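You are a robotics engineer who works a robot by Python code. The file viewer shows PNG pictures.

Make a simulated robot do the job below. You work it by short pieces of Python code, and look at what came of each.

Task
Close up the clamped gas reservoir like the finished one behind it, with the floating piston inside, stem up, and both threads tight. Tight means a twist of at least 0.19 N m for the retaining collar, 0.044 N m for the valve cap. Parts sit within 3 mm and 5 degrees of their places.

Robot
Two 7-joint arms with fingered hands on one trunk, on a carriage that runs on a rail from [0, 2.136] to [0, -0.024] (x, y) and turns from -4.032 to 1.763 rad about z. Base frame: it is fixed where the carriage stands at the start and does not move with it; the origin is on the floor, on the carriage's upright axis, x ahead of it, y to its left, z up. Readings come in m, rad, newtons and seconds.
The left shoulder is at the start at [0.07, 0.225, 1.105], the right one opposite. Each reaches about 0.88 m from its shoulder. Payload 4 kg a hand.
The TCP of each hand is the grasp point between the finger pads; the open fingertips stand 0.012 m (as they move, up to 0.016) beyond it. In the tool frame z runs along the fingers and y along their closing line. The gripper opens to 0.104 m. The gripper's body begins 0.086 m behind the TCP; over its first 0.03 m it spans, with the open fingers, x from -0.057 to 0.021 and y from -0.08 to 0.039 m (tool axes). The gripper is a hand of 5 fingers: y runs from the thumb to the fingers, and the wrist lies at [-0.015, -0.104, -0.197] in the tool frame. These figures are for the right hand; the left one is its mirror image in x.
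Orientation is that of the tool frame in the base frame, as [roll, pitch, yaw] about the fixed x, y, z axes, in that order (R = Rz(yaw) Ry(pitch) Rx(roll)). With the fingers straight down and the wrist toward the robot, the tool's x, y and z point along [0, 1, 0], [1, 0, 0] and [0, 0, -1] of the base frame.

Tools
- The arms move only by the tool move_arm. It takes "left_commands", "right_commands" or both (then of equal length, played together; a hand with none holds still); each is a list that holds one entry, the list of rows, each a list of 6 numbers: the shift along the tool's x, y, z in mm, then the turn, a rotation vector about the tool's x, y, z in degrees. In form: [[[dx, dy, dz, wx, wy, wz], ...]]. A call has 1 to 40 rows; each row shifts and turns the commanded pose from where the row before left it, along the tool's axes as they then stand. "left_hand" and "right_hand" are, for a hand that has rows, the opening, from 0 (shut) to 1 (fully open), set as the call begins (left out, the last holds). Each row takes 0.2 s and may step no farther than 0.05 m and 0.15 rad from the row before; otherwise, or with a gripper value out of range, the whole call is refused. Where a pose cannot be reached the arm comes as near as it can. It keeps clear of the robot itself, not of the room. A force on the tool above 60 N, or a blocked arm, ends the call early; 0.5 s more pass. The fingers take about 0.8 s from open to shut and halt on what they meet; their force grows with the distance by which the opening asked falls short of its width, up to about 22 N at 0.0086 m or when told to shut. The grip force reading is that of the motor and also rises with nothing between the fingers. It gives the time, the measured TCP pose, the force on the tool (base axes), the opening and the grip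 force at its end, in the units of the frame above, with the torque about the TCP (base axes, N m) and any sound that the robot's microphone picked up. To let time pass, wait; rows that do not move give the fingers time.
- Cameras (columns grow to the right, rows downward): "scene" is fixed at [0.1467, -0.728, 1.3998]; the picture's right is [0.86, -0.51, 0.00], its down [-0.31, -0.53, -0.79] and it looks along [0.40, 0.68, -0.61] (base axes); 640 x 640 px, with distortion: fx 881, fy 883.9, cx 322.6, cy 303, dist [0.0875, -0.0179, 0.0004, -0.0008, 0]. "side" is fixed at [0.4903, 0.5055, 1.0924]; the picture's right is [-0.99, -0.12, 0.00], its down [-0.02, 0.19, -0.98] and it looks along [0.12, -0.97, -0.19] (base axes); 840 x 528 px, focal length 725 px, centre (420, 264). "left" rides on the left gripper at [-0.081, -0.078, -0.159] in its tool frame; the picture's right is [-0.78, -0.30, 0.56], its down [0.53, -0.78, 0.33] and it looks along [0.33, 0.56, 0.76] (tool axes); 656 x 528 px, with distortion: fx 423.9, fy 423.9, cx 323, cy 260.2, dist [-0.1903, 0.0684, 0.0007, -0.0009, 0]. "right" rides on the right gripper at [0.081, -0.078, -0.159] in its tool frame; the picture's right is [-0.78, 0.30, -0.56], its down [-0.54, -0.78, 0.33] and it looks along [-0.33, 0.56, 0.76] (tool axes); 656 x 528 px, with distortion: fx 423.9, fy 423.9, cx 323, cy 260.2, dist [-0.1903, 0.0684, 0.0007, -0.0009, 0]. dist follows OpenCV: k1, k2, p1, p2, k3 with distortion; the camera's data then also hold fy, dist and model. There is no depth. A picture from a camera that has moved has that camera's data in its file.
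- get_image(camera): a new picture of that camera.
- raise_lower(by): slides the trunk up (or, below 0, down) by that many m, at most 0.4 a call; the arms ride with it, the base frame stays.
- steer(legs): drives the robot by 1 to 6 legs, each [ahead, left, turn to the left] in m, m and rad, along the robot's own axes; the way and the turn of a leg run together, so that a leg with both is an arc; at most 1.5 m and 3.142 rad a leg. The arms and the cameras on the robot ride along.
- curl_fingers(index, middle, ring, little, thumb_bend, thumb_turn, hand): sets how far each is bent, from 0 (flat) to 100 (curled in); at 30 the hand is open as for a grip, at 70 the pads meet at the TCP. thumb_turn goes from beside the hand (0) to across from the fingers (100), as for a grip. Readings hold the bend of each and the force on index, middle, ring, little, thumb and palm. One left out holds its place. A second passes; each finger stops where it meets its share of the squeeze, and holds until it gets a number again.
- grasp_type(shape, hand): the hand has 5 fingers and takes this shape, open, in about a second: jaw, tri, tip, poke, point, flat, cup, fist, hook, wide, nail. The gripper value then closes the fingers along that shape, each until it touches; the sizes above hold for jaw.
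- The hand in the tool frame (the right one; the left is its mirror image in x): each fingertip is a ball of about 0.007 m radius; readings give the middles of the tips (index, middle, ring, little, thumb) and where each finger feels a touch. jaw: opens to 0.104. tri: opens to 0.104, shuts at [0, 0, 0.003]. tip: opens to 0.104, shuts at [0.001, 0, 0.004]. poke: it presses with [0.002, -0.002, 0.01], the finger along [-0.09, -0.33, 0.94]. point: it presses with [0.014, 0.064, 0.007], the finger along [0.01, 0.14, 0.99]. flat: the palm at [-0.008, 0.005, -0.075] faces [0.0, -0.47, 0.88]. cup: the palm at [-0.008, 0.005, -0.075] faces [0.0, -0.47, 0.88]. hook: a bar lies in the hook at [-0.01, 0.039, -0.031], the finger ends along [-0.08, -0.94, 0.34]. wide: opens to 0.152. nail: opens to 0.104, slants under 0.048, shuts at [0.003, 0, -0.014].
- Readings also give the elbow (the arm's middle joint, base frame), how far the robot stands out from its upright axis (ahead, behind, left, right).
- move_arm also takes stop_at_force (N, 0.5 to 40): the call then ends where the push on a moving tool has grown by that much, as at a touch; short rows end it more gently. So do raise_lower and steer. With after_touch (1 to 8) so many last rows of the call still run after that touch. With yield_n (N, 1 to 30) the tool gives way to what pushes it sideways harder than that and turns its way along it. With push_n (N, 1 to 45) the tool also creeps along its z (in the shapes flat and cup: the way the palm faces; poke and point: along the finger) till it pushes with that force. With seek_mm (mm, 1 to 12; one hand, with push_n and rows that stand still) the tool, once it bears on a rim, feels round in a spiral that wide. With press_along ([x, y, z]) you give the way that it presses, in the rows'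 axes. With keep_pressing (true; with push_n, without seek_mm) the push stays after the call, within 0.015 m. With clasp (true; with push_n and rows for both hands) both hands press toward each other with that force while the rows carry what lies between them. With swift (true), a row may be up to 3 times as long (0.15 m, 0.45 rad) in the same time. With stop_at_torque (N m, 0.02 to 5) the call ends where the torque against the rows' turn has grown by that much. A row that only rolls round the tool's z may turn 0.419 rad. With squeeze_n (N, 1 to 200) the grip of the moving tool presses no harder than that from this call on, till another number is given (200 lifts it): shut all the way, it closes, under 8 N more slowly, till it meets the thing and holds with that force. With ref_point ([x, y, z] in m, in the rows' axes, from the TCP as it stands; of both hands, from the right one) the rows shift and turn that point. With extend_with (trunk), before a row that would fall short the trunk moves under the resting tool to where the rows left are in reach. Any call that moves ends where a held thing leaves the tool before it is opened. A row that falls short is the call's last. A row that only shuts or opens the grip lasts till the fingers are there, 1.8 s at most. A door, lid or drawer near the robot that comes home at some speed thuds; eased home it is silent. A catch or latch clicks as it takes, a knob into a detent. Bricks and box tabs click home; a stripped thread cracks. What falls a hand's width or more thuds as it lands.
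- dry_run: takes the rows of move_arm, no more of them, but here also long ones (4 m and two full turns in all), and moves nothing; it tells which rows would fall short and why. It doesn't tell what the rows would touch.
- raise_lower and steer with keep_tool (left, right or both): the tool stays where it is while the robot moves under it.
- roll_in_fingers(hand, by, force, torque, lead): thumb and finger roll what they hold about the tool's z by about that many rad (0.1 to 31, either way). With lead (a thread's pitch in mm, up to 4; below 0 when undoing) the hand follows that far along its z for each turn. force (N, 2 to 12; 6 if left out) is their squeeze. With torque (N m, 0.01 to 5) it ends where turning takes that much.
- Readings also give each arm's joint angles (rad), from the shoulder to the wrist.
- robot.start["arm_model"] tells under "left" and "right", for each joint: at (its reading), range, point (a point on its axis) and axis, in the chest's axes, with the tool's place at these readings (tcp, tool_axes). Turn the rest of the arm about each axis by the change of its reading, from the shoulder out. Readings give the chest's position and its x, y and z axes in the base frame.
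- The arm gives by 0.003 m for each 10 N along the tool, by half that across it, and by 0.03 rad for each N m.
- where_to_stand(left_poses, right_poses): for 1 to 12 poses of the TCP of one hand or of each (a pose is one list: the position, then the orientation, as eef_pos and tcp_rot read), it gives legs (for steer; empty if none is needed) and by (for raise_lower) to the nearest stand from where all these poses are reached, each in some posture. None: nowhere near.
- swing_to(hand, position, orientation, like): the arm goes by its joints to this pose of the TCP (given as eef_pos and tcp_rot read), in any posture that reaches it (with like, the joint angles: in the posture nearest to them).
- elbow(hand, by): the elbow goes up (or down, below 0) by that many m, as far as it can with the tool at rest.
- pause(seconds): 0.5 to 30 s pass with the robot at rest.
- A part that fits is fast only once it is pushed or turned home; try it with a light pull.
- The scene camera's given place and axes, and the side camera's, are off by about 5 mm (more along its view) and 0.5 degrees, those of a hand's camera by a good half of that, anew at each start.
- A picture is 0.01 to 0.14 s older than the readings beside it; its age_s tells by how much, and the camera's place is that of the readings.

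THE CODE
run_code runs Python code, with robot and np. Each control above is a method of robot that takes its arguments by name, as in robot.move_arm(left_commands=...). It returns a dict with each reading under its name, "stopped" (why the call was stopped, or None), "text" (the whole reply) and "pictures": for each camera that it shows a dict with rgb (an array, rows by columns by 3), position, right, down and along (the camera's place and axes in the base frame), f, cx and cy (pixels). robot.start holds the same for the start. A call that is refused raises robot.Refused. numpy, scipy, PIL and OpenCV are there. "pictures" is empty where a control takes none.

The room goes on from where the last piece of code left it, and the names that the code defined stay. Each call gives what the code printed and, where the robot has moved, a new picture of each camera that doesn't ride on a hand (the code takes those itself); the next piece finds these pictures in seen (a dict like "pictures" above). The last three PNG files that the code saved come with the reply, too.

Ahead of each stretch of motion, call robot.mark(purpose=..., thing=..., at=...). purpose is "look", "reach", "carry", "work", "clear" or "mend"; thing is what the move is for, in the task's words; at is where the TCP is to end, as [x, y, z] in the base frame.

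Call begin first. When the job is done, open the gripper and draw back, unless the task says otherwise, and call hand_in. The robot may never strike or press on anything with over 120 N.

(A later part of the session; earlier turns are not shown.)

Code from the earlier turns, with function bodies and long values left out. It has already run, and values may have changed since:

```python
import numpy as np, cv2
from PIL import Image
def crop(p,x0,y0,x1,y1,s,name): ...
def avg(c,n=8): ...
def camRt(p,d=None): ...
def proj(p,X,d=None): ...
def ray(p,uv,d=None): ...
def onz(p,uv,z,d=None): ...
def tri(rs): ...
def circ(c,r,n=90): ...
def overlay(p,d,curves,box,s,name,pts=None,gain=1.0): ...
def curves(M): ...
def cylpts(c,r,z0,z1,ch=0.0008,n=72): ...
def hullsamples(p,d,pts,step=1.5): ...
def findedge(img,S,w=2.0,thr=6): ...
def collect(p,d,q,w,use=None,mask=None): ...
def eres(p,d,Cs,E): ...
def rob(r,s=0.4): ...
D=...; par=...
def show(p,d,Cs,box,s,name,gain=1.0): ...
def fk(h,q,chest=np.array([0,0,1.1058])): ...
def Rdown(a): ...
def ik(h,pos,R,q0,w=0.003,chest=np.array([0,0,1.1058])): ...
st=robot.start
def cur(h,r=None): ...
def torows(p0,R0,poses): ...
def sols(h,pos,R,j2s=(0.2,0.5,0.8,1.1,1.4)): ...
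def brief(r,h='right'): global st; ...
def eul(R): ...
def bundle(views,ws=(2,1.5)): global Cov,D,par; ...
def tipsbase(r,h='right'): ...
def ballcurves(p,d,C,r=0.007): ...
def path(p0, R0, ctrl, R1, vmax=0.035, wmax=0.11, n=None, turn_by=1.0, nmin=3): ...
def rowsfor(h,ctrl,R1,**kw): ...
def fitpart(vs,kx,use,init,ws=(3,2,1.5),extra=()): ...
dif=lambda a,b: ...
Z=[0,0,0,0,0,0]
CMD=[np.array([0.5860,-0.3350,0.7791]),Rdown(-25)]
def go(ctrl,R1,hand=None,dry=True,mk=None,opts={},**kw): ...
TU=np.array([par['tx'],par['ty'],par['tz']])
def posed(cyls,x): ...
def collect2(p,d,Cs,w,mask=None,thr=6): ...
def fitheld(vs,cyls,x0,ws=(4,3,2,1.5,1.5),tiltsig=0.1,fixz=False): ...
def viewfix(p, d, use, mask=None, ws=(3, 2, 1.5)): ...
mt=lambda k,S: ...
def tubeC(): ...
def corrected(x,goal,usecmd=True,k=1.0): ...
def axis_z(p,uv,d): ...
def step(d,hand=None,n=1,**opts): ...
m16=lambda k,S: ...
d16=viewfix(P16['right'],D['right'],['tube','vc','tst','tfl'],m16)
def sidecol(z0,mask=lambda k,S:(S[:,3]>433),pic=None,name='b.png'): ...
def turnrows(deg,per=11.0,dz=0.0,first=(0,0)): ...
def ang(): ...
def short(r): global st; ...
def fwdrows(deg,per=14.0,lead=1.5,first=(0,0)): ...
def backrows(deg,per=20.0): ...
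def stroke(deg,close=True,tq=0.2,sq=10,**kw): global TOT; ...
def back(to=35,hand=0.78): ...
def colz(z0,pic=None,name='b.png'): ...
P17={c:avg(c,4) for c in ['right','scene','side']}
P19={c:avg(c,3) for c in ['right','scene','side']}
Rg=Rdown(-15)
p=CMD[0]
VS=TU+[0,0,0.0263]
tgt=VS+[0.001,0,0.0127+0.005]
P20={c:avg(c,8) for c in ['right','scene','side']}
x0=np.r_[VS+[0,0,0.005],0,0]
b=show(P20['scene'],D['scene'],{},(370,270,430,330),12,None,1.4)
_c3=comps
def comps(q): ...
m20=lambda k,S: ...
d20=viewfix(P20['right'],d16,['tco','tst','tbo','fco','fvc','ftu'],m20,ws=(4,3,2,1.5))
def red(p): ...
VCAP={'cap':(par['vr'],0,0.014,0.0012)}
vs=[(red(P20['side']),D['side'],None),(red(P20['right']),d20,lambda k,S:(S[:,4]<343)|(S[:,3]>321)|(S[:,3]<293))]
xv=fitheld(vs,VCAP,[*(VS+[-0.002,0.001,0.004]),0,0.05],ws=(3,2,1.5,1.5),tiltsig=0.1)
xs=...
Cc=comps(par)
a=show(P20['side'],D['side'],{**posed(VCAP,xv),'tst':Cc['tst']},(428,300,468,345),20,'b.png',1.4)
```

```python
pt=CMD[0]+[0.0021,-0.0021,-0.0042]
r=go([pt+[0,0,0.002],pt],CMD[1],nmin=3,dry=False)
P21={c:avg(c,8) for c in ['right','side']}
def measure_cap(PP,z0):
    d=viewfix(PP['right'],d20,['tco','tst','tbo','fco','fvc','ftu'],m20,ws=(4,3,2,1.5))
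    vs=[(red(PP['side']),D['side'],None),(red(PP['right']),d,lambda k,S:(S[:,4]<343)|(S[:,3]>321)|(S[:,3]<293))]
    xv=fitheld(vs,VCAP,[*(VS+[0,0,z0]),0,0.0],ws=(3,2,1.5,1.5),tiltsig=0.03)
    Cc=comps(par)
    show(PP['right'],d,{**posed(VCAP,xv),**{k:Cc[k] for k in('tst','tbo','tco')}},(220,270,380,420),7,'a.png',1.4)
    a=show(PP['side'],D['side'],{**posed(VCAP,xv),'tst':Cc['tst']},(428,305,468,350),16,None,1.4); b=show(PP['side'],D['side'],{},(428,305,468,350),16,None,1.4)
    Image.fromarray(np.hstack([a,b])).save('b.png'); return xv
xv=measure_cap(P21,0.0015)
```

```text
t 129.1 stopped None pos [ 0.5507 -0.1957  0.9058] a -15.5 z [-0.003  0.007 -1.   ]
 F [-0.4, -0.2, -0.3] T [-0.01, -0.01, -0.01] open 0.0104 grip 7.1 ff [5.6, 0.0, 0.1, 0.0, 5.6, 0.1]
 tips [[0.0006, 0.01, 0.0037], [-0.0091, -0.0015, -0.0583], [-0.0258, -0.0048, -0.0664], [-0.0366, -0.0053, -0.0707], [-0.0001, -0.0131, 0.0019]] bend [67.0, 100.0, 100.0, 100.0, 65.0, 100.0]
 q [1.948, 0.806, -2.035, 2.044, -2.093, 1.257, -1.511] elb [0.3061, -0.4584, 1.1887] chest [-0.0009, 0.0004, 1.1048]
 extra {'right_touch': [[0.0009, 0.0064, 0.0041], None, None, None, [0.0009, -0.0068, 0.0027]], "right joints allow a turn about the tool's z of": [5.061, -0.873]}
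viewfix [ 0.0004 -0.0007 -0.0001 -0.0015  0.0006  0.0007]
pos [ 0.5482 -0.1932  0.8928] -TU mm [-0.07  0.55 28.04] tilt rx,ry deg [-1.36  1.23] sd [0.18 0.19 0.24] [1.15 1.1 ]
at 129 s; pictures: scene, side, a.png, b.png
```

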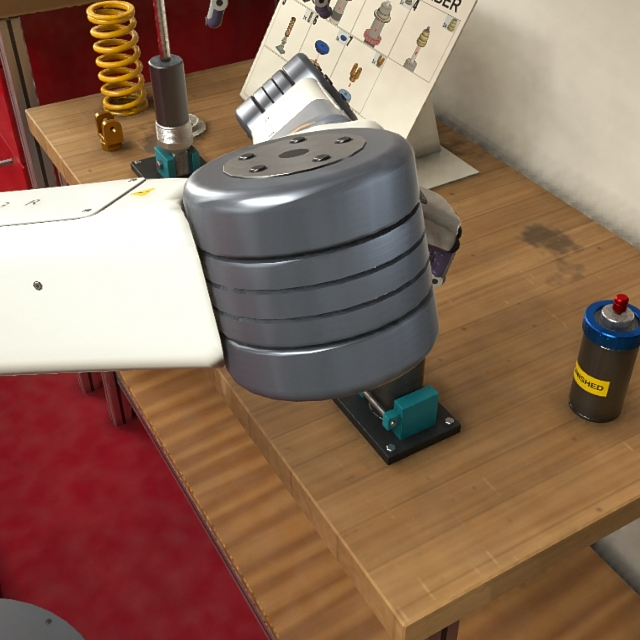

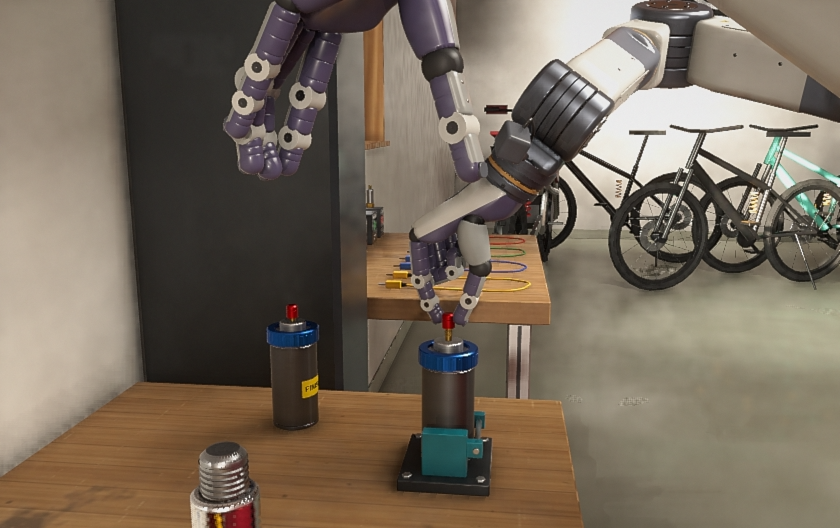

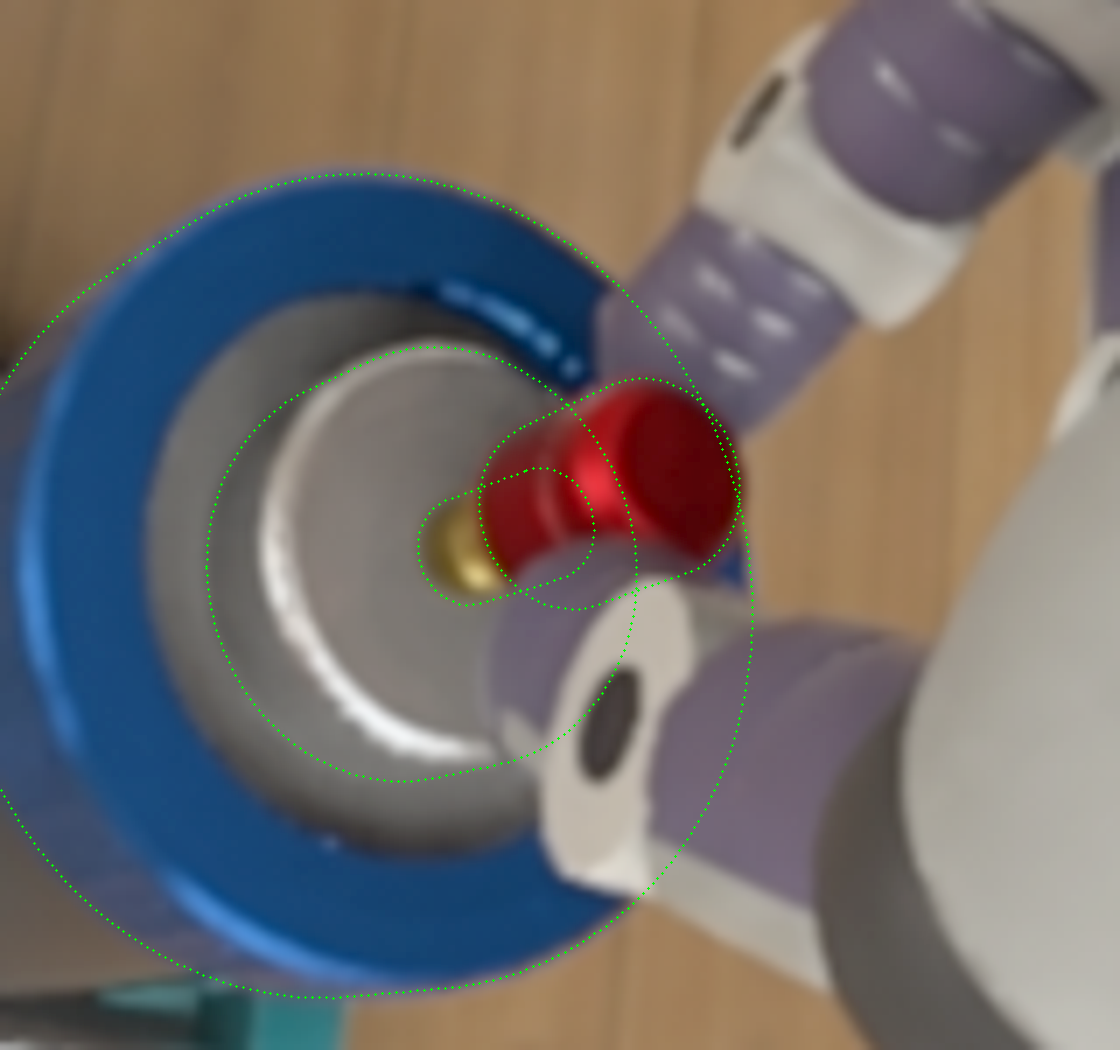

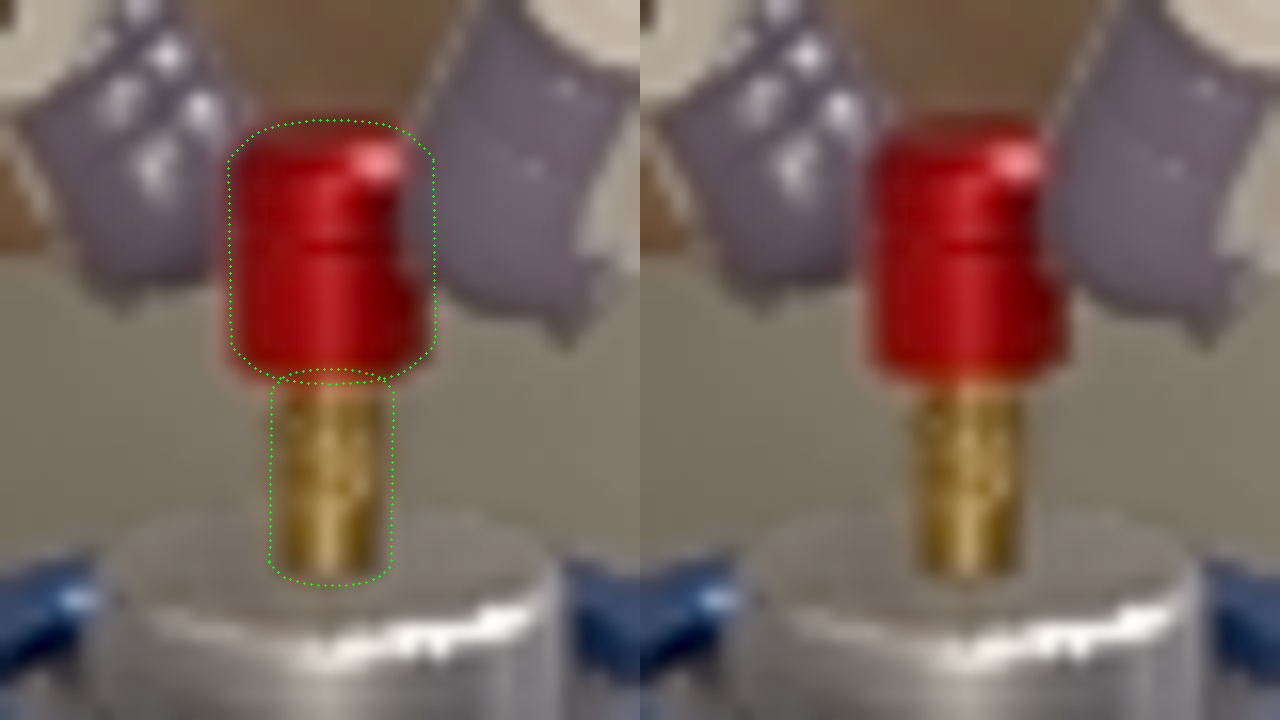

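```python
p,R=CMD; q0=p+[0.0,-0.0002,0]
poses=[(q0+[0,0,-dz/1000],R) for dz in (1,2,3,4,5,6,7,8,9,10)]
r=robot.move_arm(right_commands=torows(p,R,poses),stop_at_force=2.2); brief(r)
CMD[:]=cur('right') if r['stopped'] else poses[-1]
P22={c:avg(c,8) for c in ['right','side']}
xv=measure_cap(P22,0.0017+st['right_eef_pos'][2]-0.9058)
```

```text
t 131.4 stopped stopped in row 9 (right hand): the force on the tool changed by as much as was asked; the commanded pose now lies on the row's line, as far along as the tool got pos [ 0.5496 -0.197   0.8995] a -15.5 z [-0.001  0.006 -1.   ]
 F [0.2, -0.5, -0.2] T [0.0, 0.01, -0.01] open 0.0109 grip 6.4 ff [6.3, 0.0, 0.0, 0.0, 6.1, 0.0]
 tips [[0.0006, 0.01, 0.0037], [-0.0091, -0.0015, -0.0583], [-0.0258, -0.0048, -0.0664], [-0.0366, -0.0053, -0.0707], [0.0007, -0.0135, 0.0022]] bend [67.0, 100.0, 100.0, 100.0, 65.0, 100.0]
 q [1.934, 0.806, -2.04, 2.046, -2.108, 1.253, -1.501] elb [0.306, -0.4591, 1.1826] chest [-0.001, 0.0002, 1.1048]
 extra {'right_touch': [[0.0011, 0.0061, 0.0036], None, None, None, [0.0019, -0.0065, 0.0015]], "right joints allow a turn about the tool's z of": [5.061, -0.873], 'stopped in row 9 (right hand)': "the force on the tool changed by as much as was asked; the commanded pose now lies on the row's line, as far along as the tool got"}
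viewfix [ 0.0001 -0.0006 -0.0002  0.0001  0.0012  0.0004]
pos [ 0.5481 -0.1932  0.8869] -TU mm [-0.16  0.55 22.16] tilt rx,ry deg [ 0.04 -0.05] sd [0.18 0.2  0.25] [1.16 1.07]
at 131 s; pictures: scene, side, a.png, b.png
```

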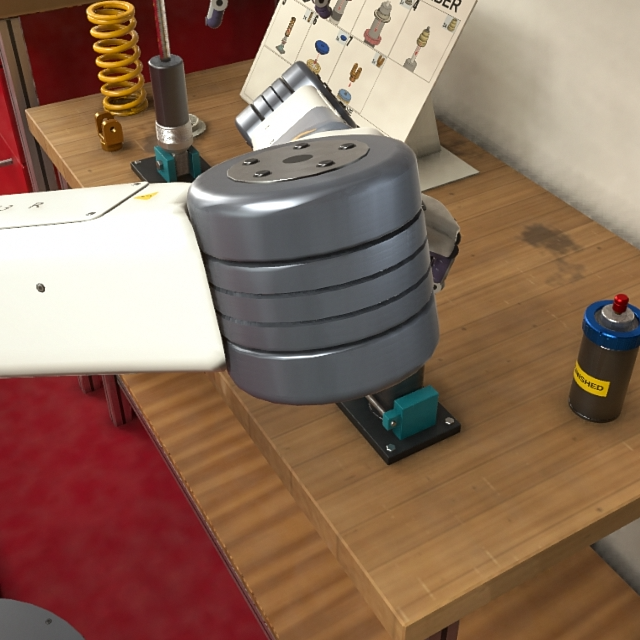

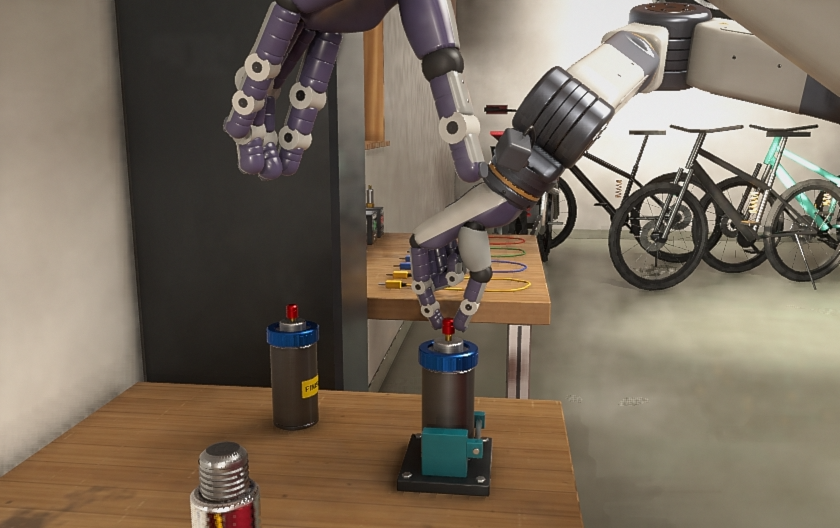

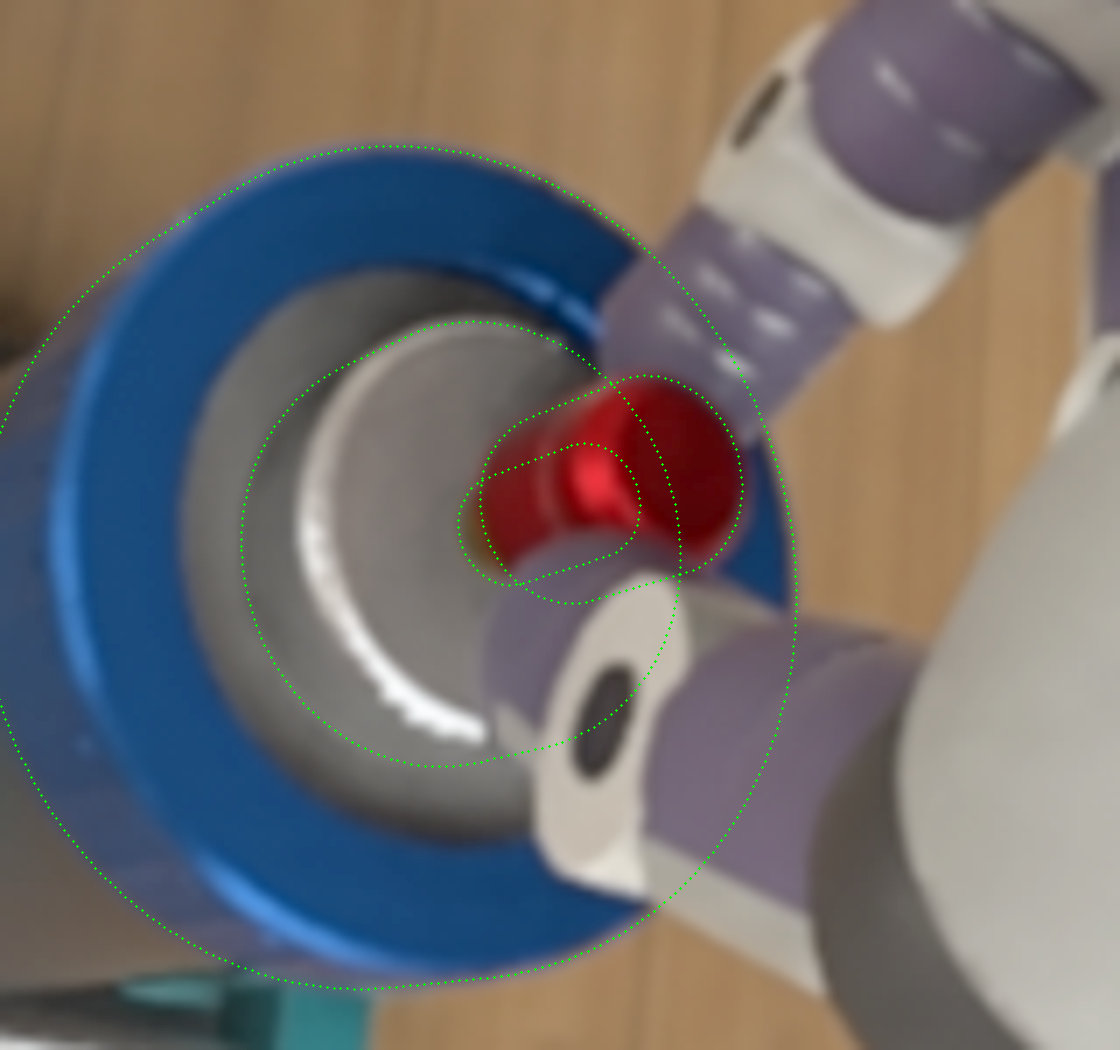

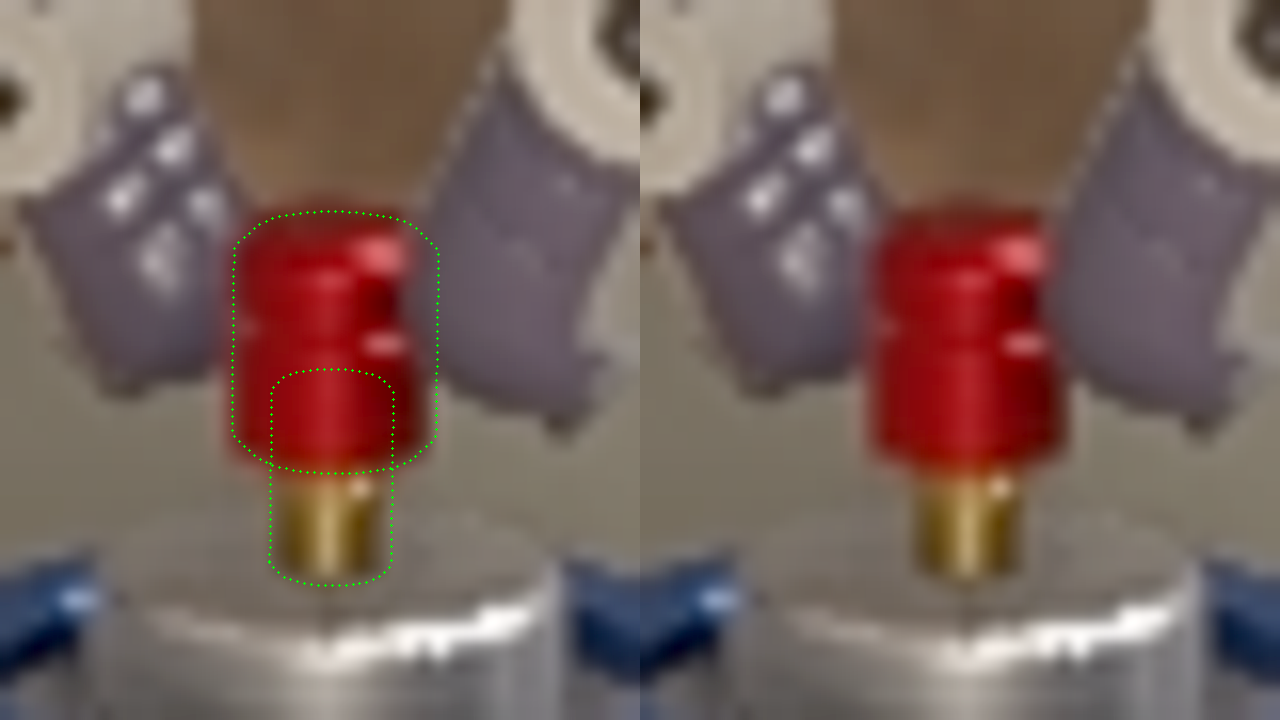

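```python
robot.mark(purpose='work',thing='valve cap',at=[0.549,-0.195,0.895])
r=robot.roll_in_fingers(hand='right',by=12.6,force=6,torque=0.065,lead=0.8); brief(r); print(r['text'][-500:])
P23={c:avg(c,8) for c in ['right','side']}
xv=measure_cap(P23,-0.0055)
```

```text
t 163.5 stopped None pos [ 0.5517 -0.1942  0.897 ] a -15.5 z [-0.003  0.007 -1.   ]
 F [0.1, 0.9, 0.7] T [0.0, 0.02, -0.03] open 0.0175 grip 0.0 ff [0.0, 0.0, 0.1, 0.0, 0.0, 0.0]
 tips [[0.0053, 0.0133, 0.0042], [-0.0076, -0.0033, -0.0515], [-0.0245, -0.0066, -0.0594], [-0.0357, -0.0066, -0.0656], [-0.0049, -0.016, 0.0017]] bend [64.0, 96.0, 98.0, 99.0, 63.0, 100.0]
 q [1.93, 0.803, -2.04, 2.044, -2.112, 1.251, -1.499] elb [0.3057, -0.4562, 1.1822] chest [-0.0009, 0.0003, 1.1049]
 extra {'fingers rolled': 12.566, 'strokes': 16}
.0042], [-0.0076, -0.0033, -0.0515], [-0.0245, -0.0066, -0.0594], [-0.0357, -0.0066, -0.0656], [-0.0049, -0.016, 0.0017]]
right_joint angles: [1.93, 0.803, -2.04, 2.044, -2.112, 1.251, -1.499]
right_elbow: [0.3057, -0.4562, 1.1822]
trunk travel left (down, up): [-0.6, 0.34]
robot x, y, heading: [0.0002, -0.001, -0.0]
stands out: [0.649, 0.228, 2.356, 0.532]
chest position: [-0.0009, 0.0003, 1.1049]
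chest axes: [[1.0, 0.0, 0.0], [0.0, 1.0, 0.0], [0.0, 0.0, 1.0]]
fingers rolled: 12.566
strokes: 16
viewfix [ 0.001  -0.001  -0.0006 -0.0014 -0.0009 -0.0004]
pos [ 0.5481 -0.1934  0.8845] -TU mm [-0.11  0.39 19.77] tilt rx,ry deg [0.5  0.36] sd [0.18 0.2  0.27] [1.23 1.09]
at 164 s; pictures: scene, side, a.png, b.png
```

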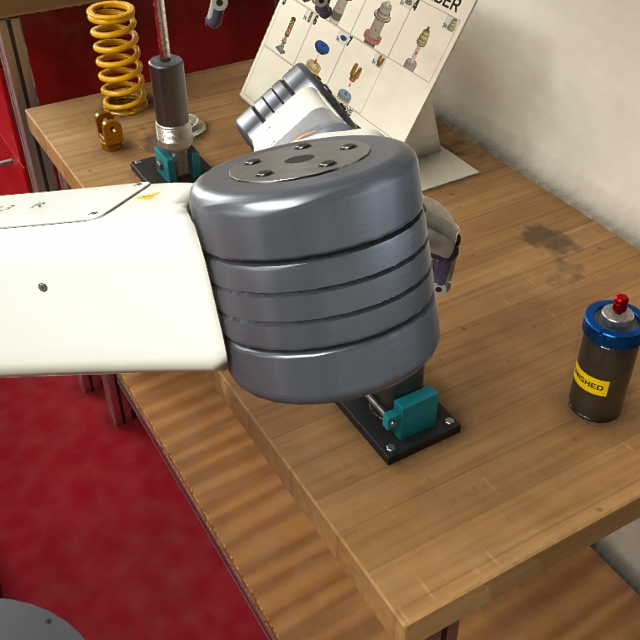

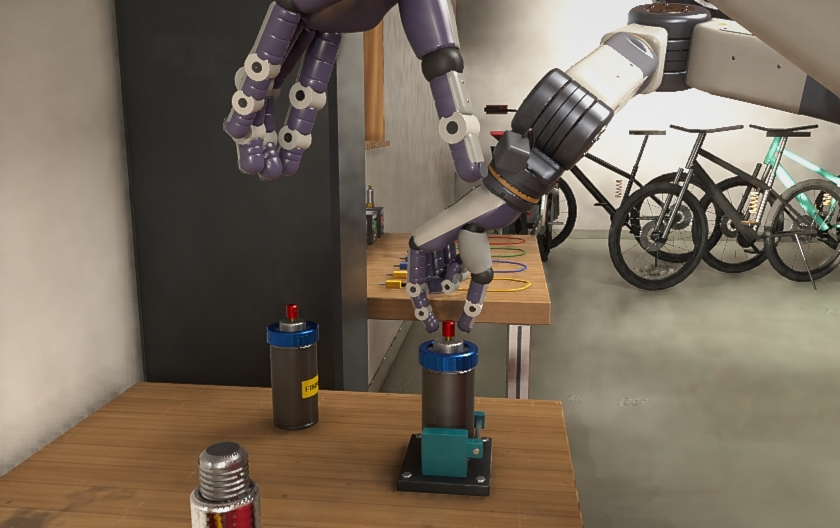

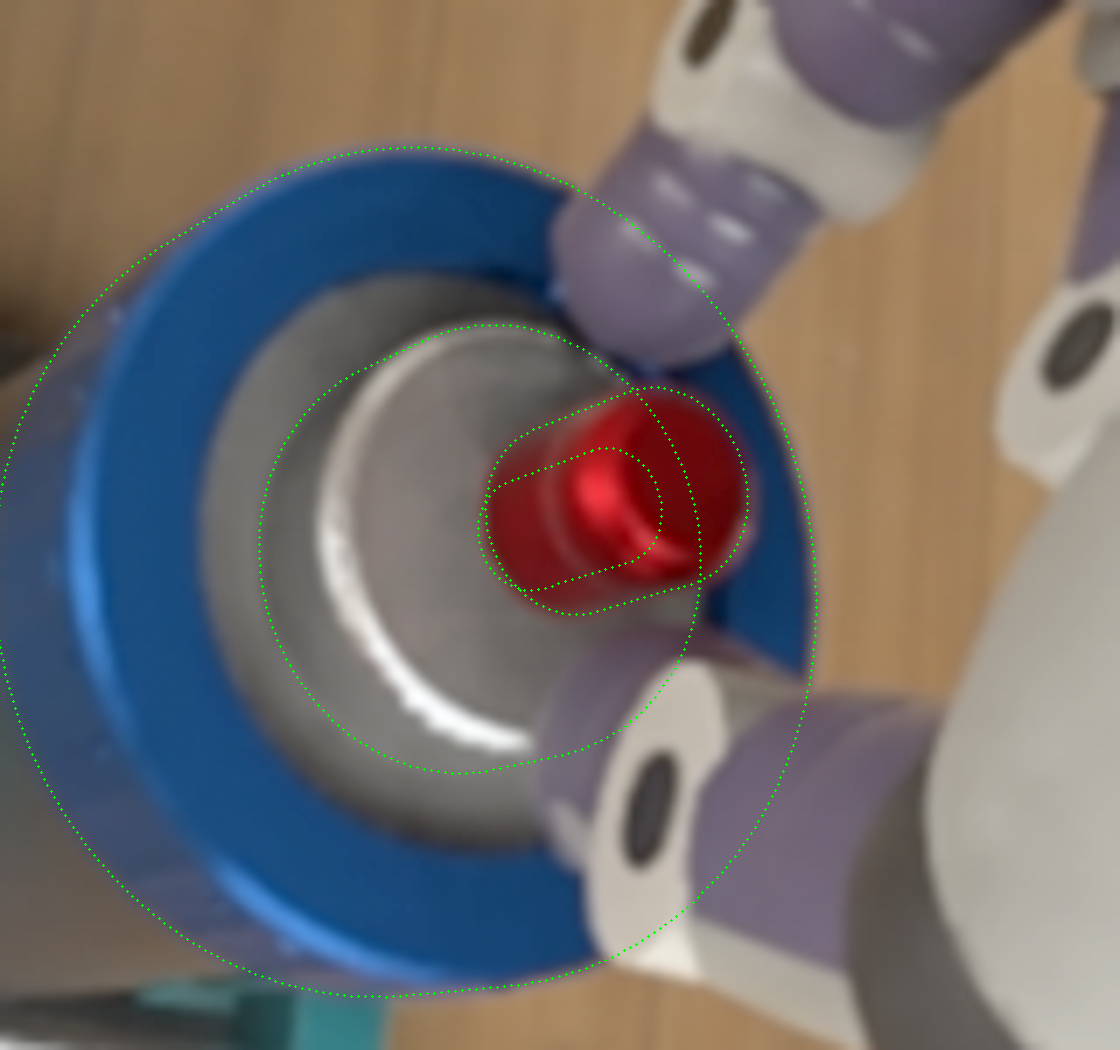

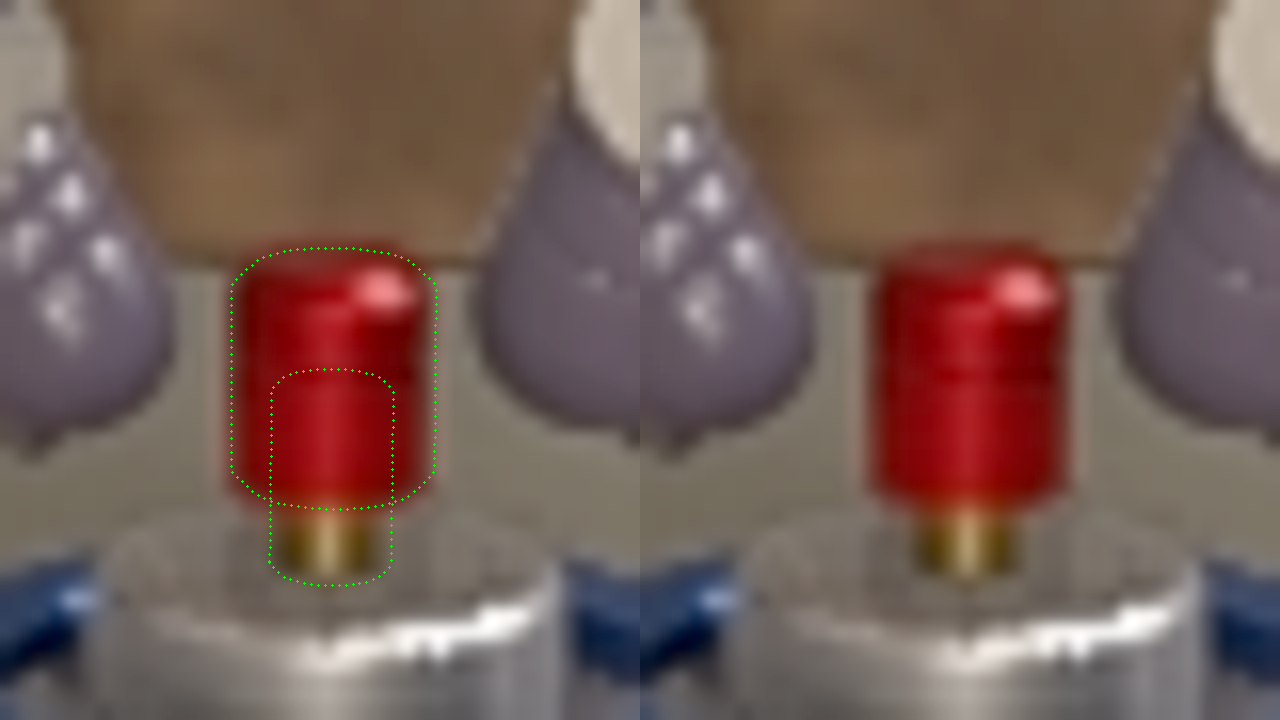

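```python
r=robot.roll_in_fingers(hand='right',by=16,force=6,torque=0.065,lead=1.1); brief(r); print(r['text'][-400:])
P24={c:avg(c,8) for c in ['right','side']}
xv=measure_cap(P24,-0.008)
```

```text
t 213.7 stopped None pos [ 0.5516 -0.1948  0.8962] a -15.5 z [-0.003  0.007 -1.   ]
 F [-0.4, 0.5, 0.5] T [-0.02, 0.02, 0.01] open 0.0161 grip 0.1 ff [0.1, 0.1, 0.0, 0.1, 0.0, 0.1]
 tips [[0.0053, 0.0133, 0.0042], [-0.0076, -0.0033, -0.0515], [-0.0245, -0.0066, -0.0594], [-0.0367, -0.0073, -0.0653], [-0.0057, -0.0159, 0.0038]] bend [65.0, 96.0, 97.0, 98.0, 66.0, 100.0]
 q [1.923, 0.801, -2.042, 2.044, -2.119, 1.25, -1.494] elb [0.306, -0.4568, 1.1842] chest [-0.0009, 0.0003, 1.1049]
 extra {'left_mean force': [-0.04, -0.14, 0.15], 'right_mean force': [-0.99, -0.03, 0.09], 'heard': 'pop', 'fingers rolled': 16.057, 'strokes': 24}
, 0.0038]]
right_joint angles: [1.923, 0.801, -2.042, 2.044, -2.119, 1.25, -1.494]
right_elbow: [0.306, -0.4568, 1.1842]
trunk travel left (down, up): [-0.6, 0.34]
robot x, y, heading: [0.0002, -0.001, -0.0]
stands out: [0.649, 0.228, 2.356, 0.532]
chest position: [-0.0009, 0.0003, 1.1049]
chest axes: [[1.0, 0.0, 0.0], [0.0, 1.0, 0.0], [0.0, 0.0, 1.0]]
heard: pop
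fingers rolled: 16.057
strokes: 24
viewfix [ 0.0007 -0.0009 -0.0001 -0.0014  0.0004  0.    ]
pos [ 0.5479 -0.1934  0.8835] -TU mm [-0.33  0.34 18.73] tilt rx,ry deg [0.7  0.39] sd [0.2  0.21 0.27] [1.28 1.16]
at 214 s; pictures: scene, side, a.png, b.png
```

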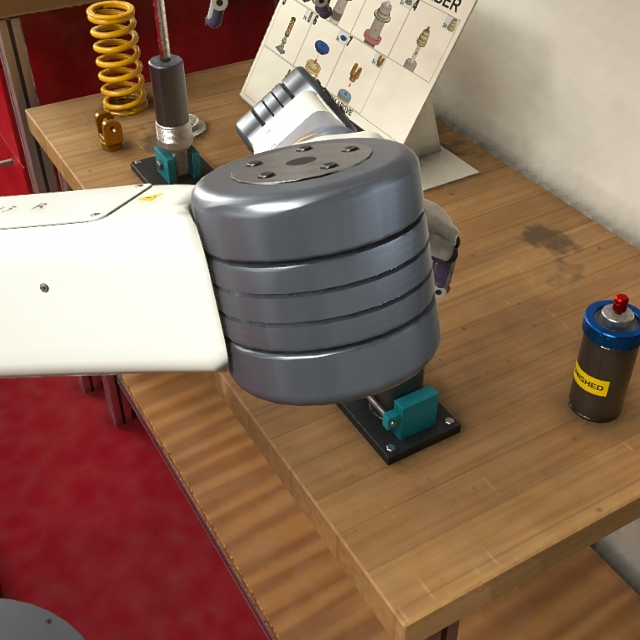

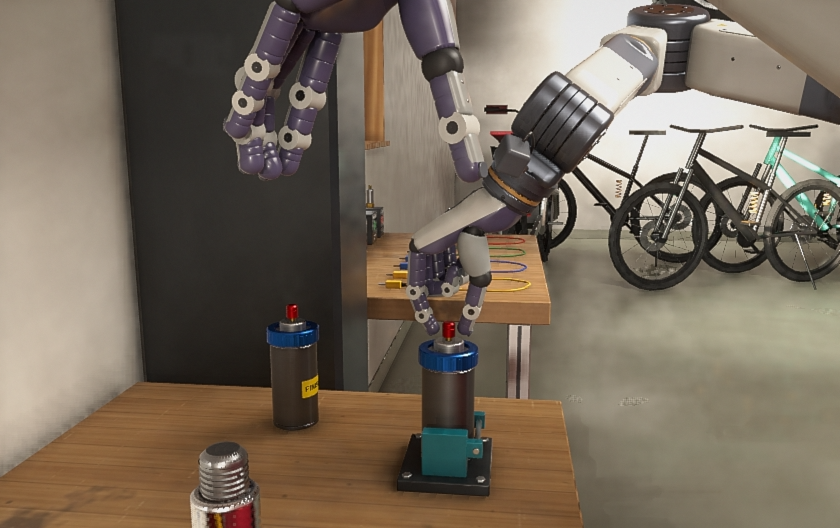

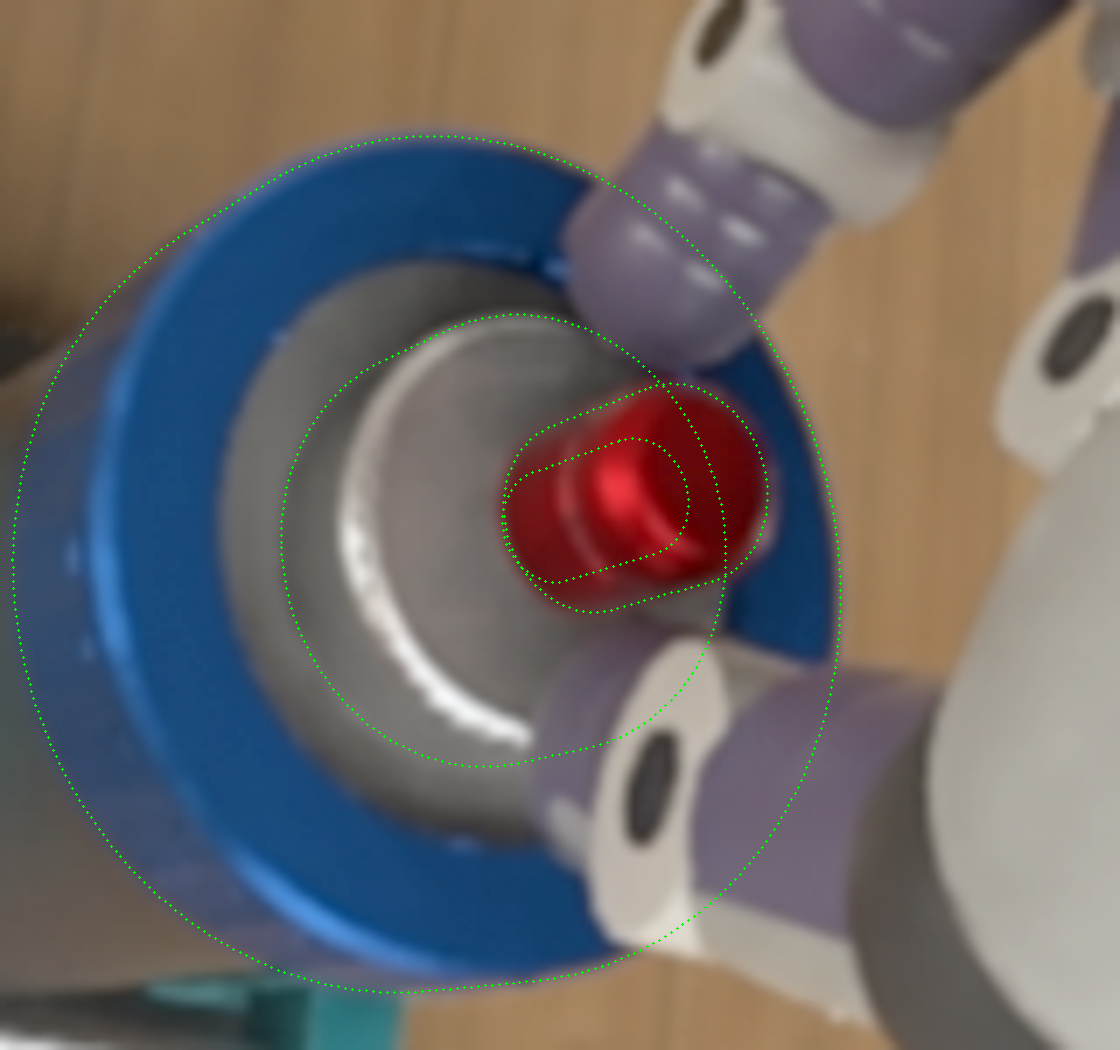

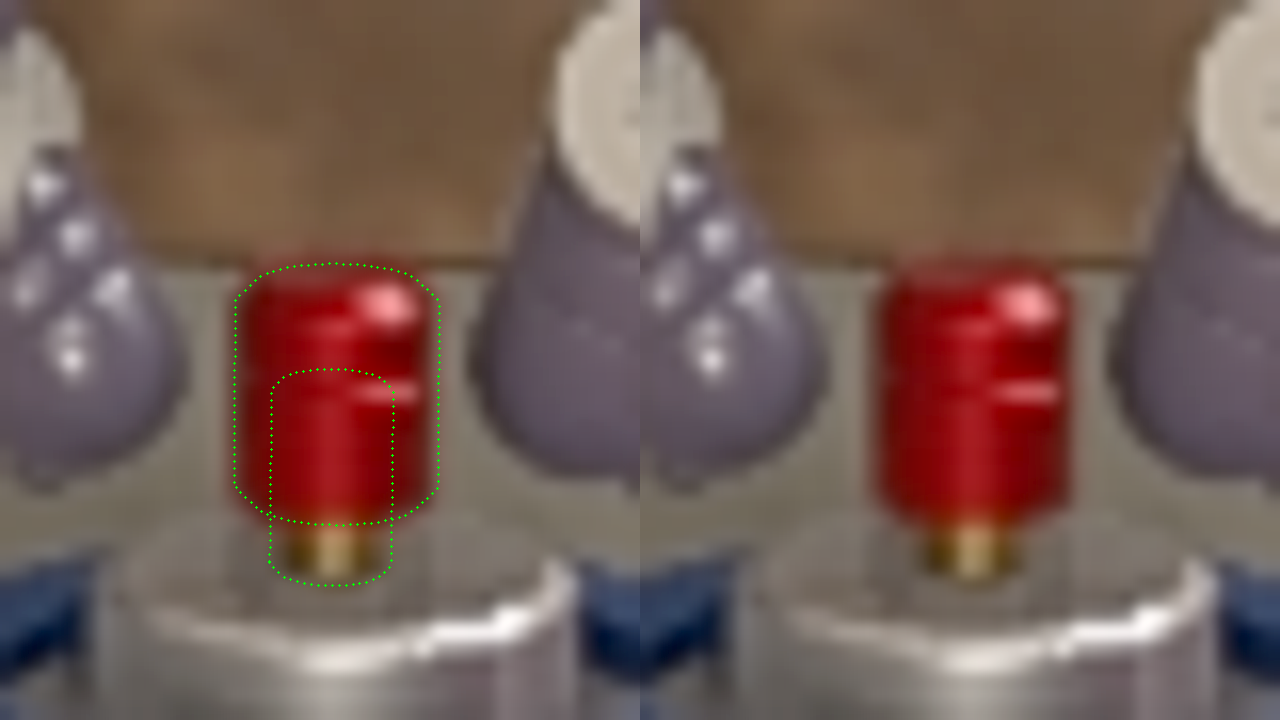

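```python
print(r['text'])
box=(412,312,486,382)
ims=[overlay(PP['side'],D['side'],[],box,9,None,gain=1.3) for PP in (P17,P23,P24)]
df=np.clip(128+2*(P24['side']['rgb'].astype(int)-P23['side']['rgb']),0,255).astype(np.uint8); q=dict(P24['side']); q['rgb']=df
ims.append(overlay(q,D['side'],[],box,9,None))
Image.fromarray(np.vstack([np.hstack(ims[:2]),np.hstack(ims[2:])])).save('a.png')
a=overlay(P24['side'],D['side'],[],(258,296,328,366),10,None,gain=1.3); b=overlay(P24['side'],D['side'],[],(414,314,484,384),10,None,gain=1.3)
Image.fromarray(np.hstack([a,b])).save('b.png')
```

```text
clock: 213.7
left_eef_pos: [0.5707, 0.0982, 1.0699]
left_tcp_rot: [3.138, -0.003, 1.31]
left_ft_force: [0.0, -0.2, 0.4]
left_mean force: [-0.04, -0.14, 0.15]
left_wrist_torque: [0.03, 0.02, -0.02]
left_opening: 0.1037
left_grasp_force: 0.0
left_shape: jaw
left_bend: [30.0, 30.0, 30.0, 30.0, 30.0, 97.0]
left_finger forces: [0.0, 0.0, 0.0, 0.1, 0.1, 0.0]
left_fingertips: [[-0.006, 0.0585, 0.0032], [0.011, 0.0587, 0.0035], [0.0278, 0.0596, 0.0003], [0.042, 0.0572, -0.0196], [-0.0006, -0.0589, 0.0019]]
left_joint angles: [1.491, 0.546, -0.956, 1.796, 1.098, -1.723, 0.784]
left_elbow: [0.3696, 0.387, 1.0925]
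right_eef_pos: [0.5516, -0.1948, 0.8962]
right_tcp_rot: [-3.137, -0.006, 1.3]
right_ft_force: [-0.4, 0.5, 0.5]
right_mean force: [-0.99, -0.03, 0.09]
right_wrist_torque: [-0.02, 0.02, 0.01]
right_opening: 0.0161
right_grasp_force: 0.1
right_shape: tip
right_bend: [65.0, 96.0, 97.0, 98.0, 66.0, 100.0]
right_finger forces: [0.1, 0.1, 0.0, 0.1, 0.0, 0.1]
right_fingertips: [[0.0053, 0.0133, 0.0042], [-0.0076, -0.0033, -0.0515], [-0.0245, -0.0066, -0.0594], [-0.0367, -0.0073, -0.0653], [-0.0057, -0.0159, 0.0038]]
right_joint angles: [1.923, 0.801, -2.042, 2.044, -2.119, 1.25, -1.494]
right_elbow: [0.306, -0.4568, 1.1842]
trunk travel left (down, up): [-0.6, 0.34]
robot x, y, heading: [0.0002, -0.001, -0.0]
stands out: [0.649, 0.228, 2.356, 0.532]
chest position: [-0.0009, 0.0003, 1.1049]
chest axes: [[1.0, 0.0, 0.0], [0.0, 1.0, 0.0], [0.0, 0.0, 1.0]]
heard: pop
fingers rolled: 16.057
strokes: 24
at 214 s; pictures: a.png, b.png
```

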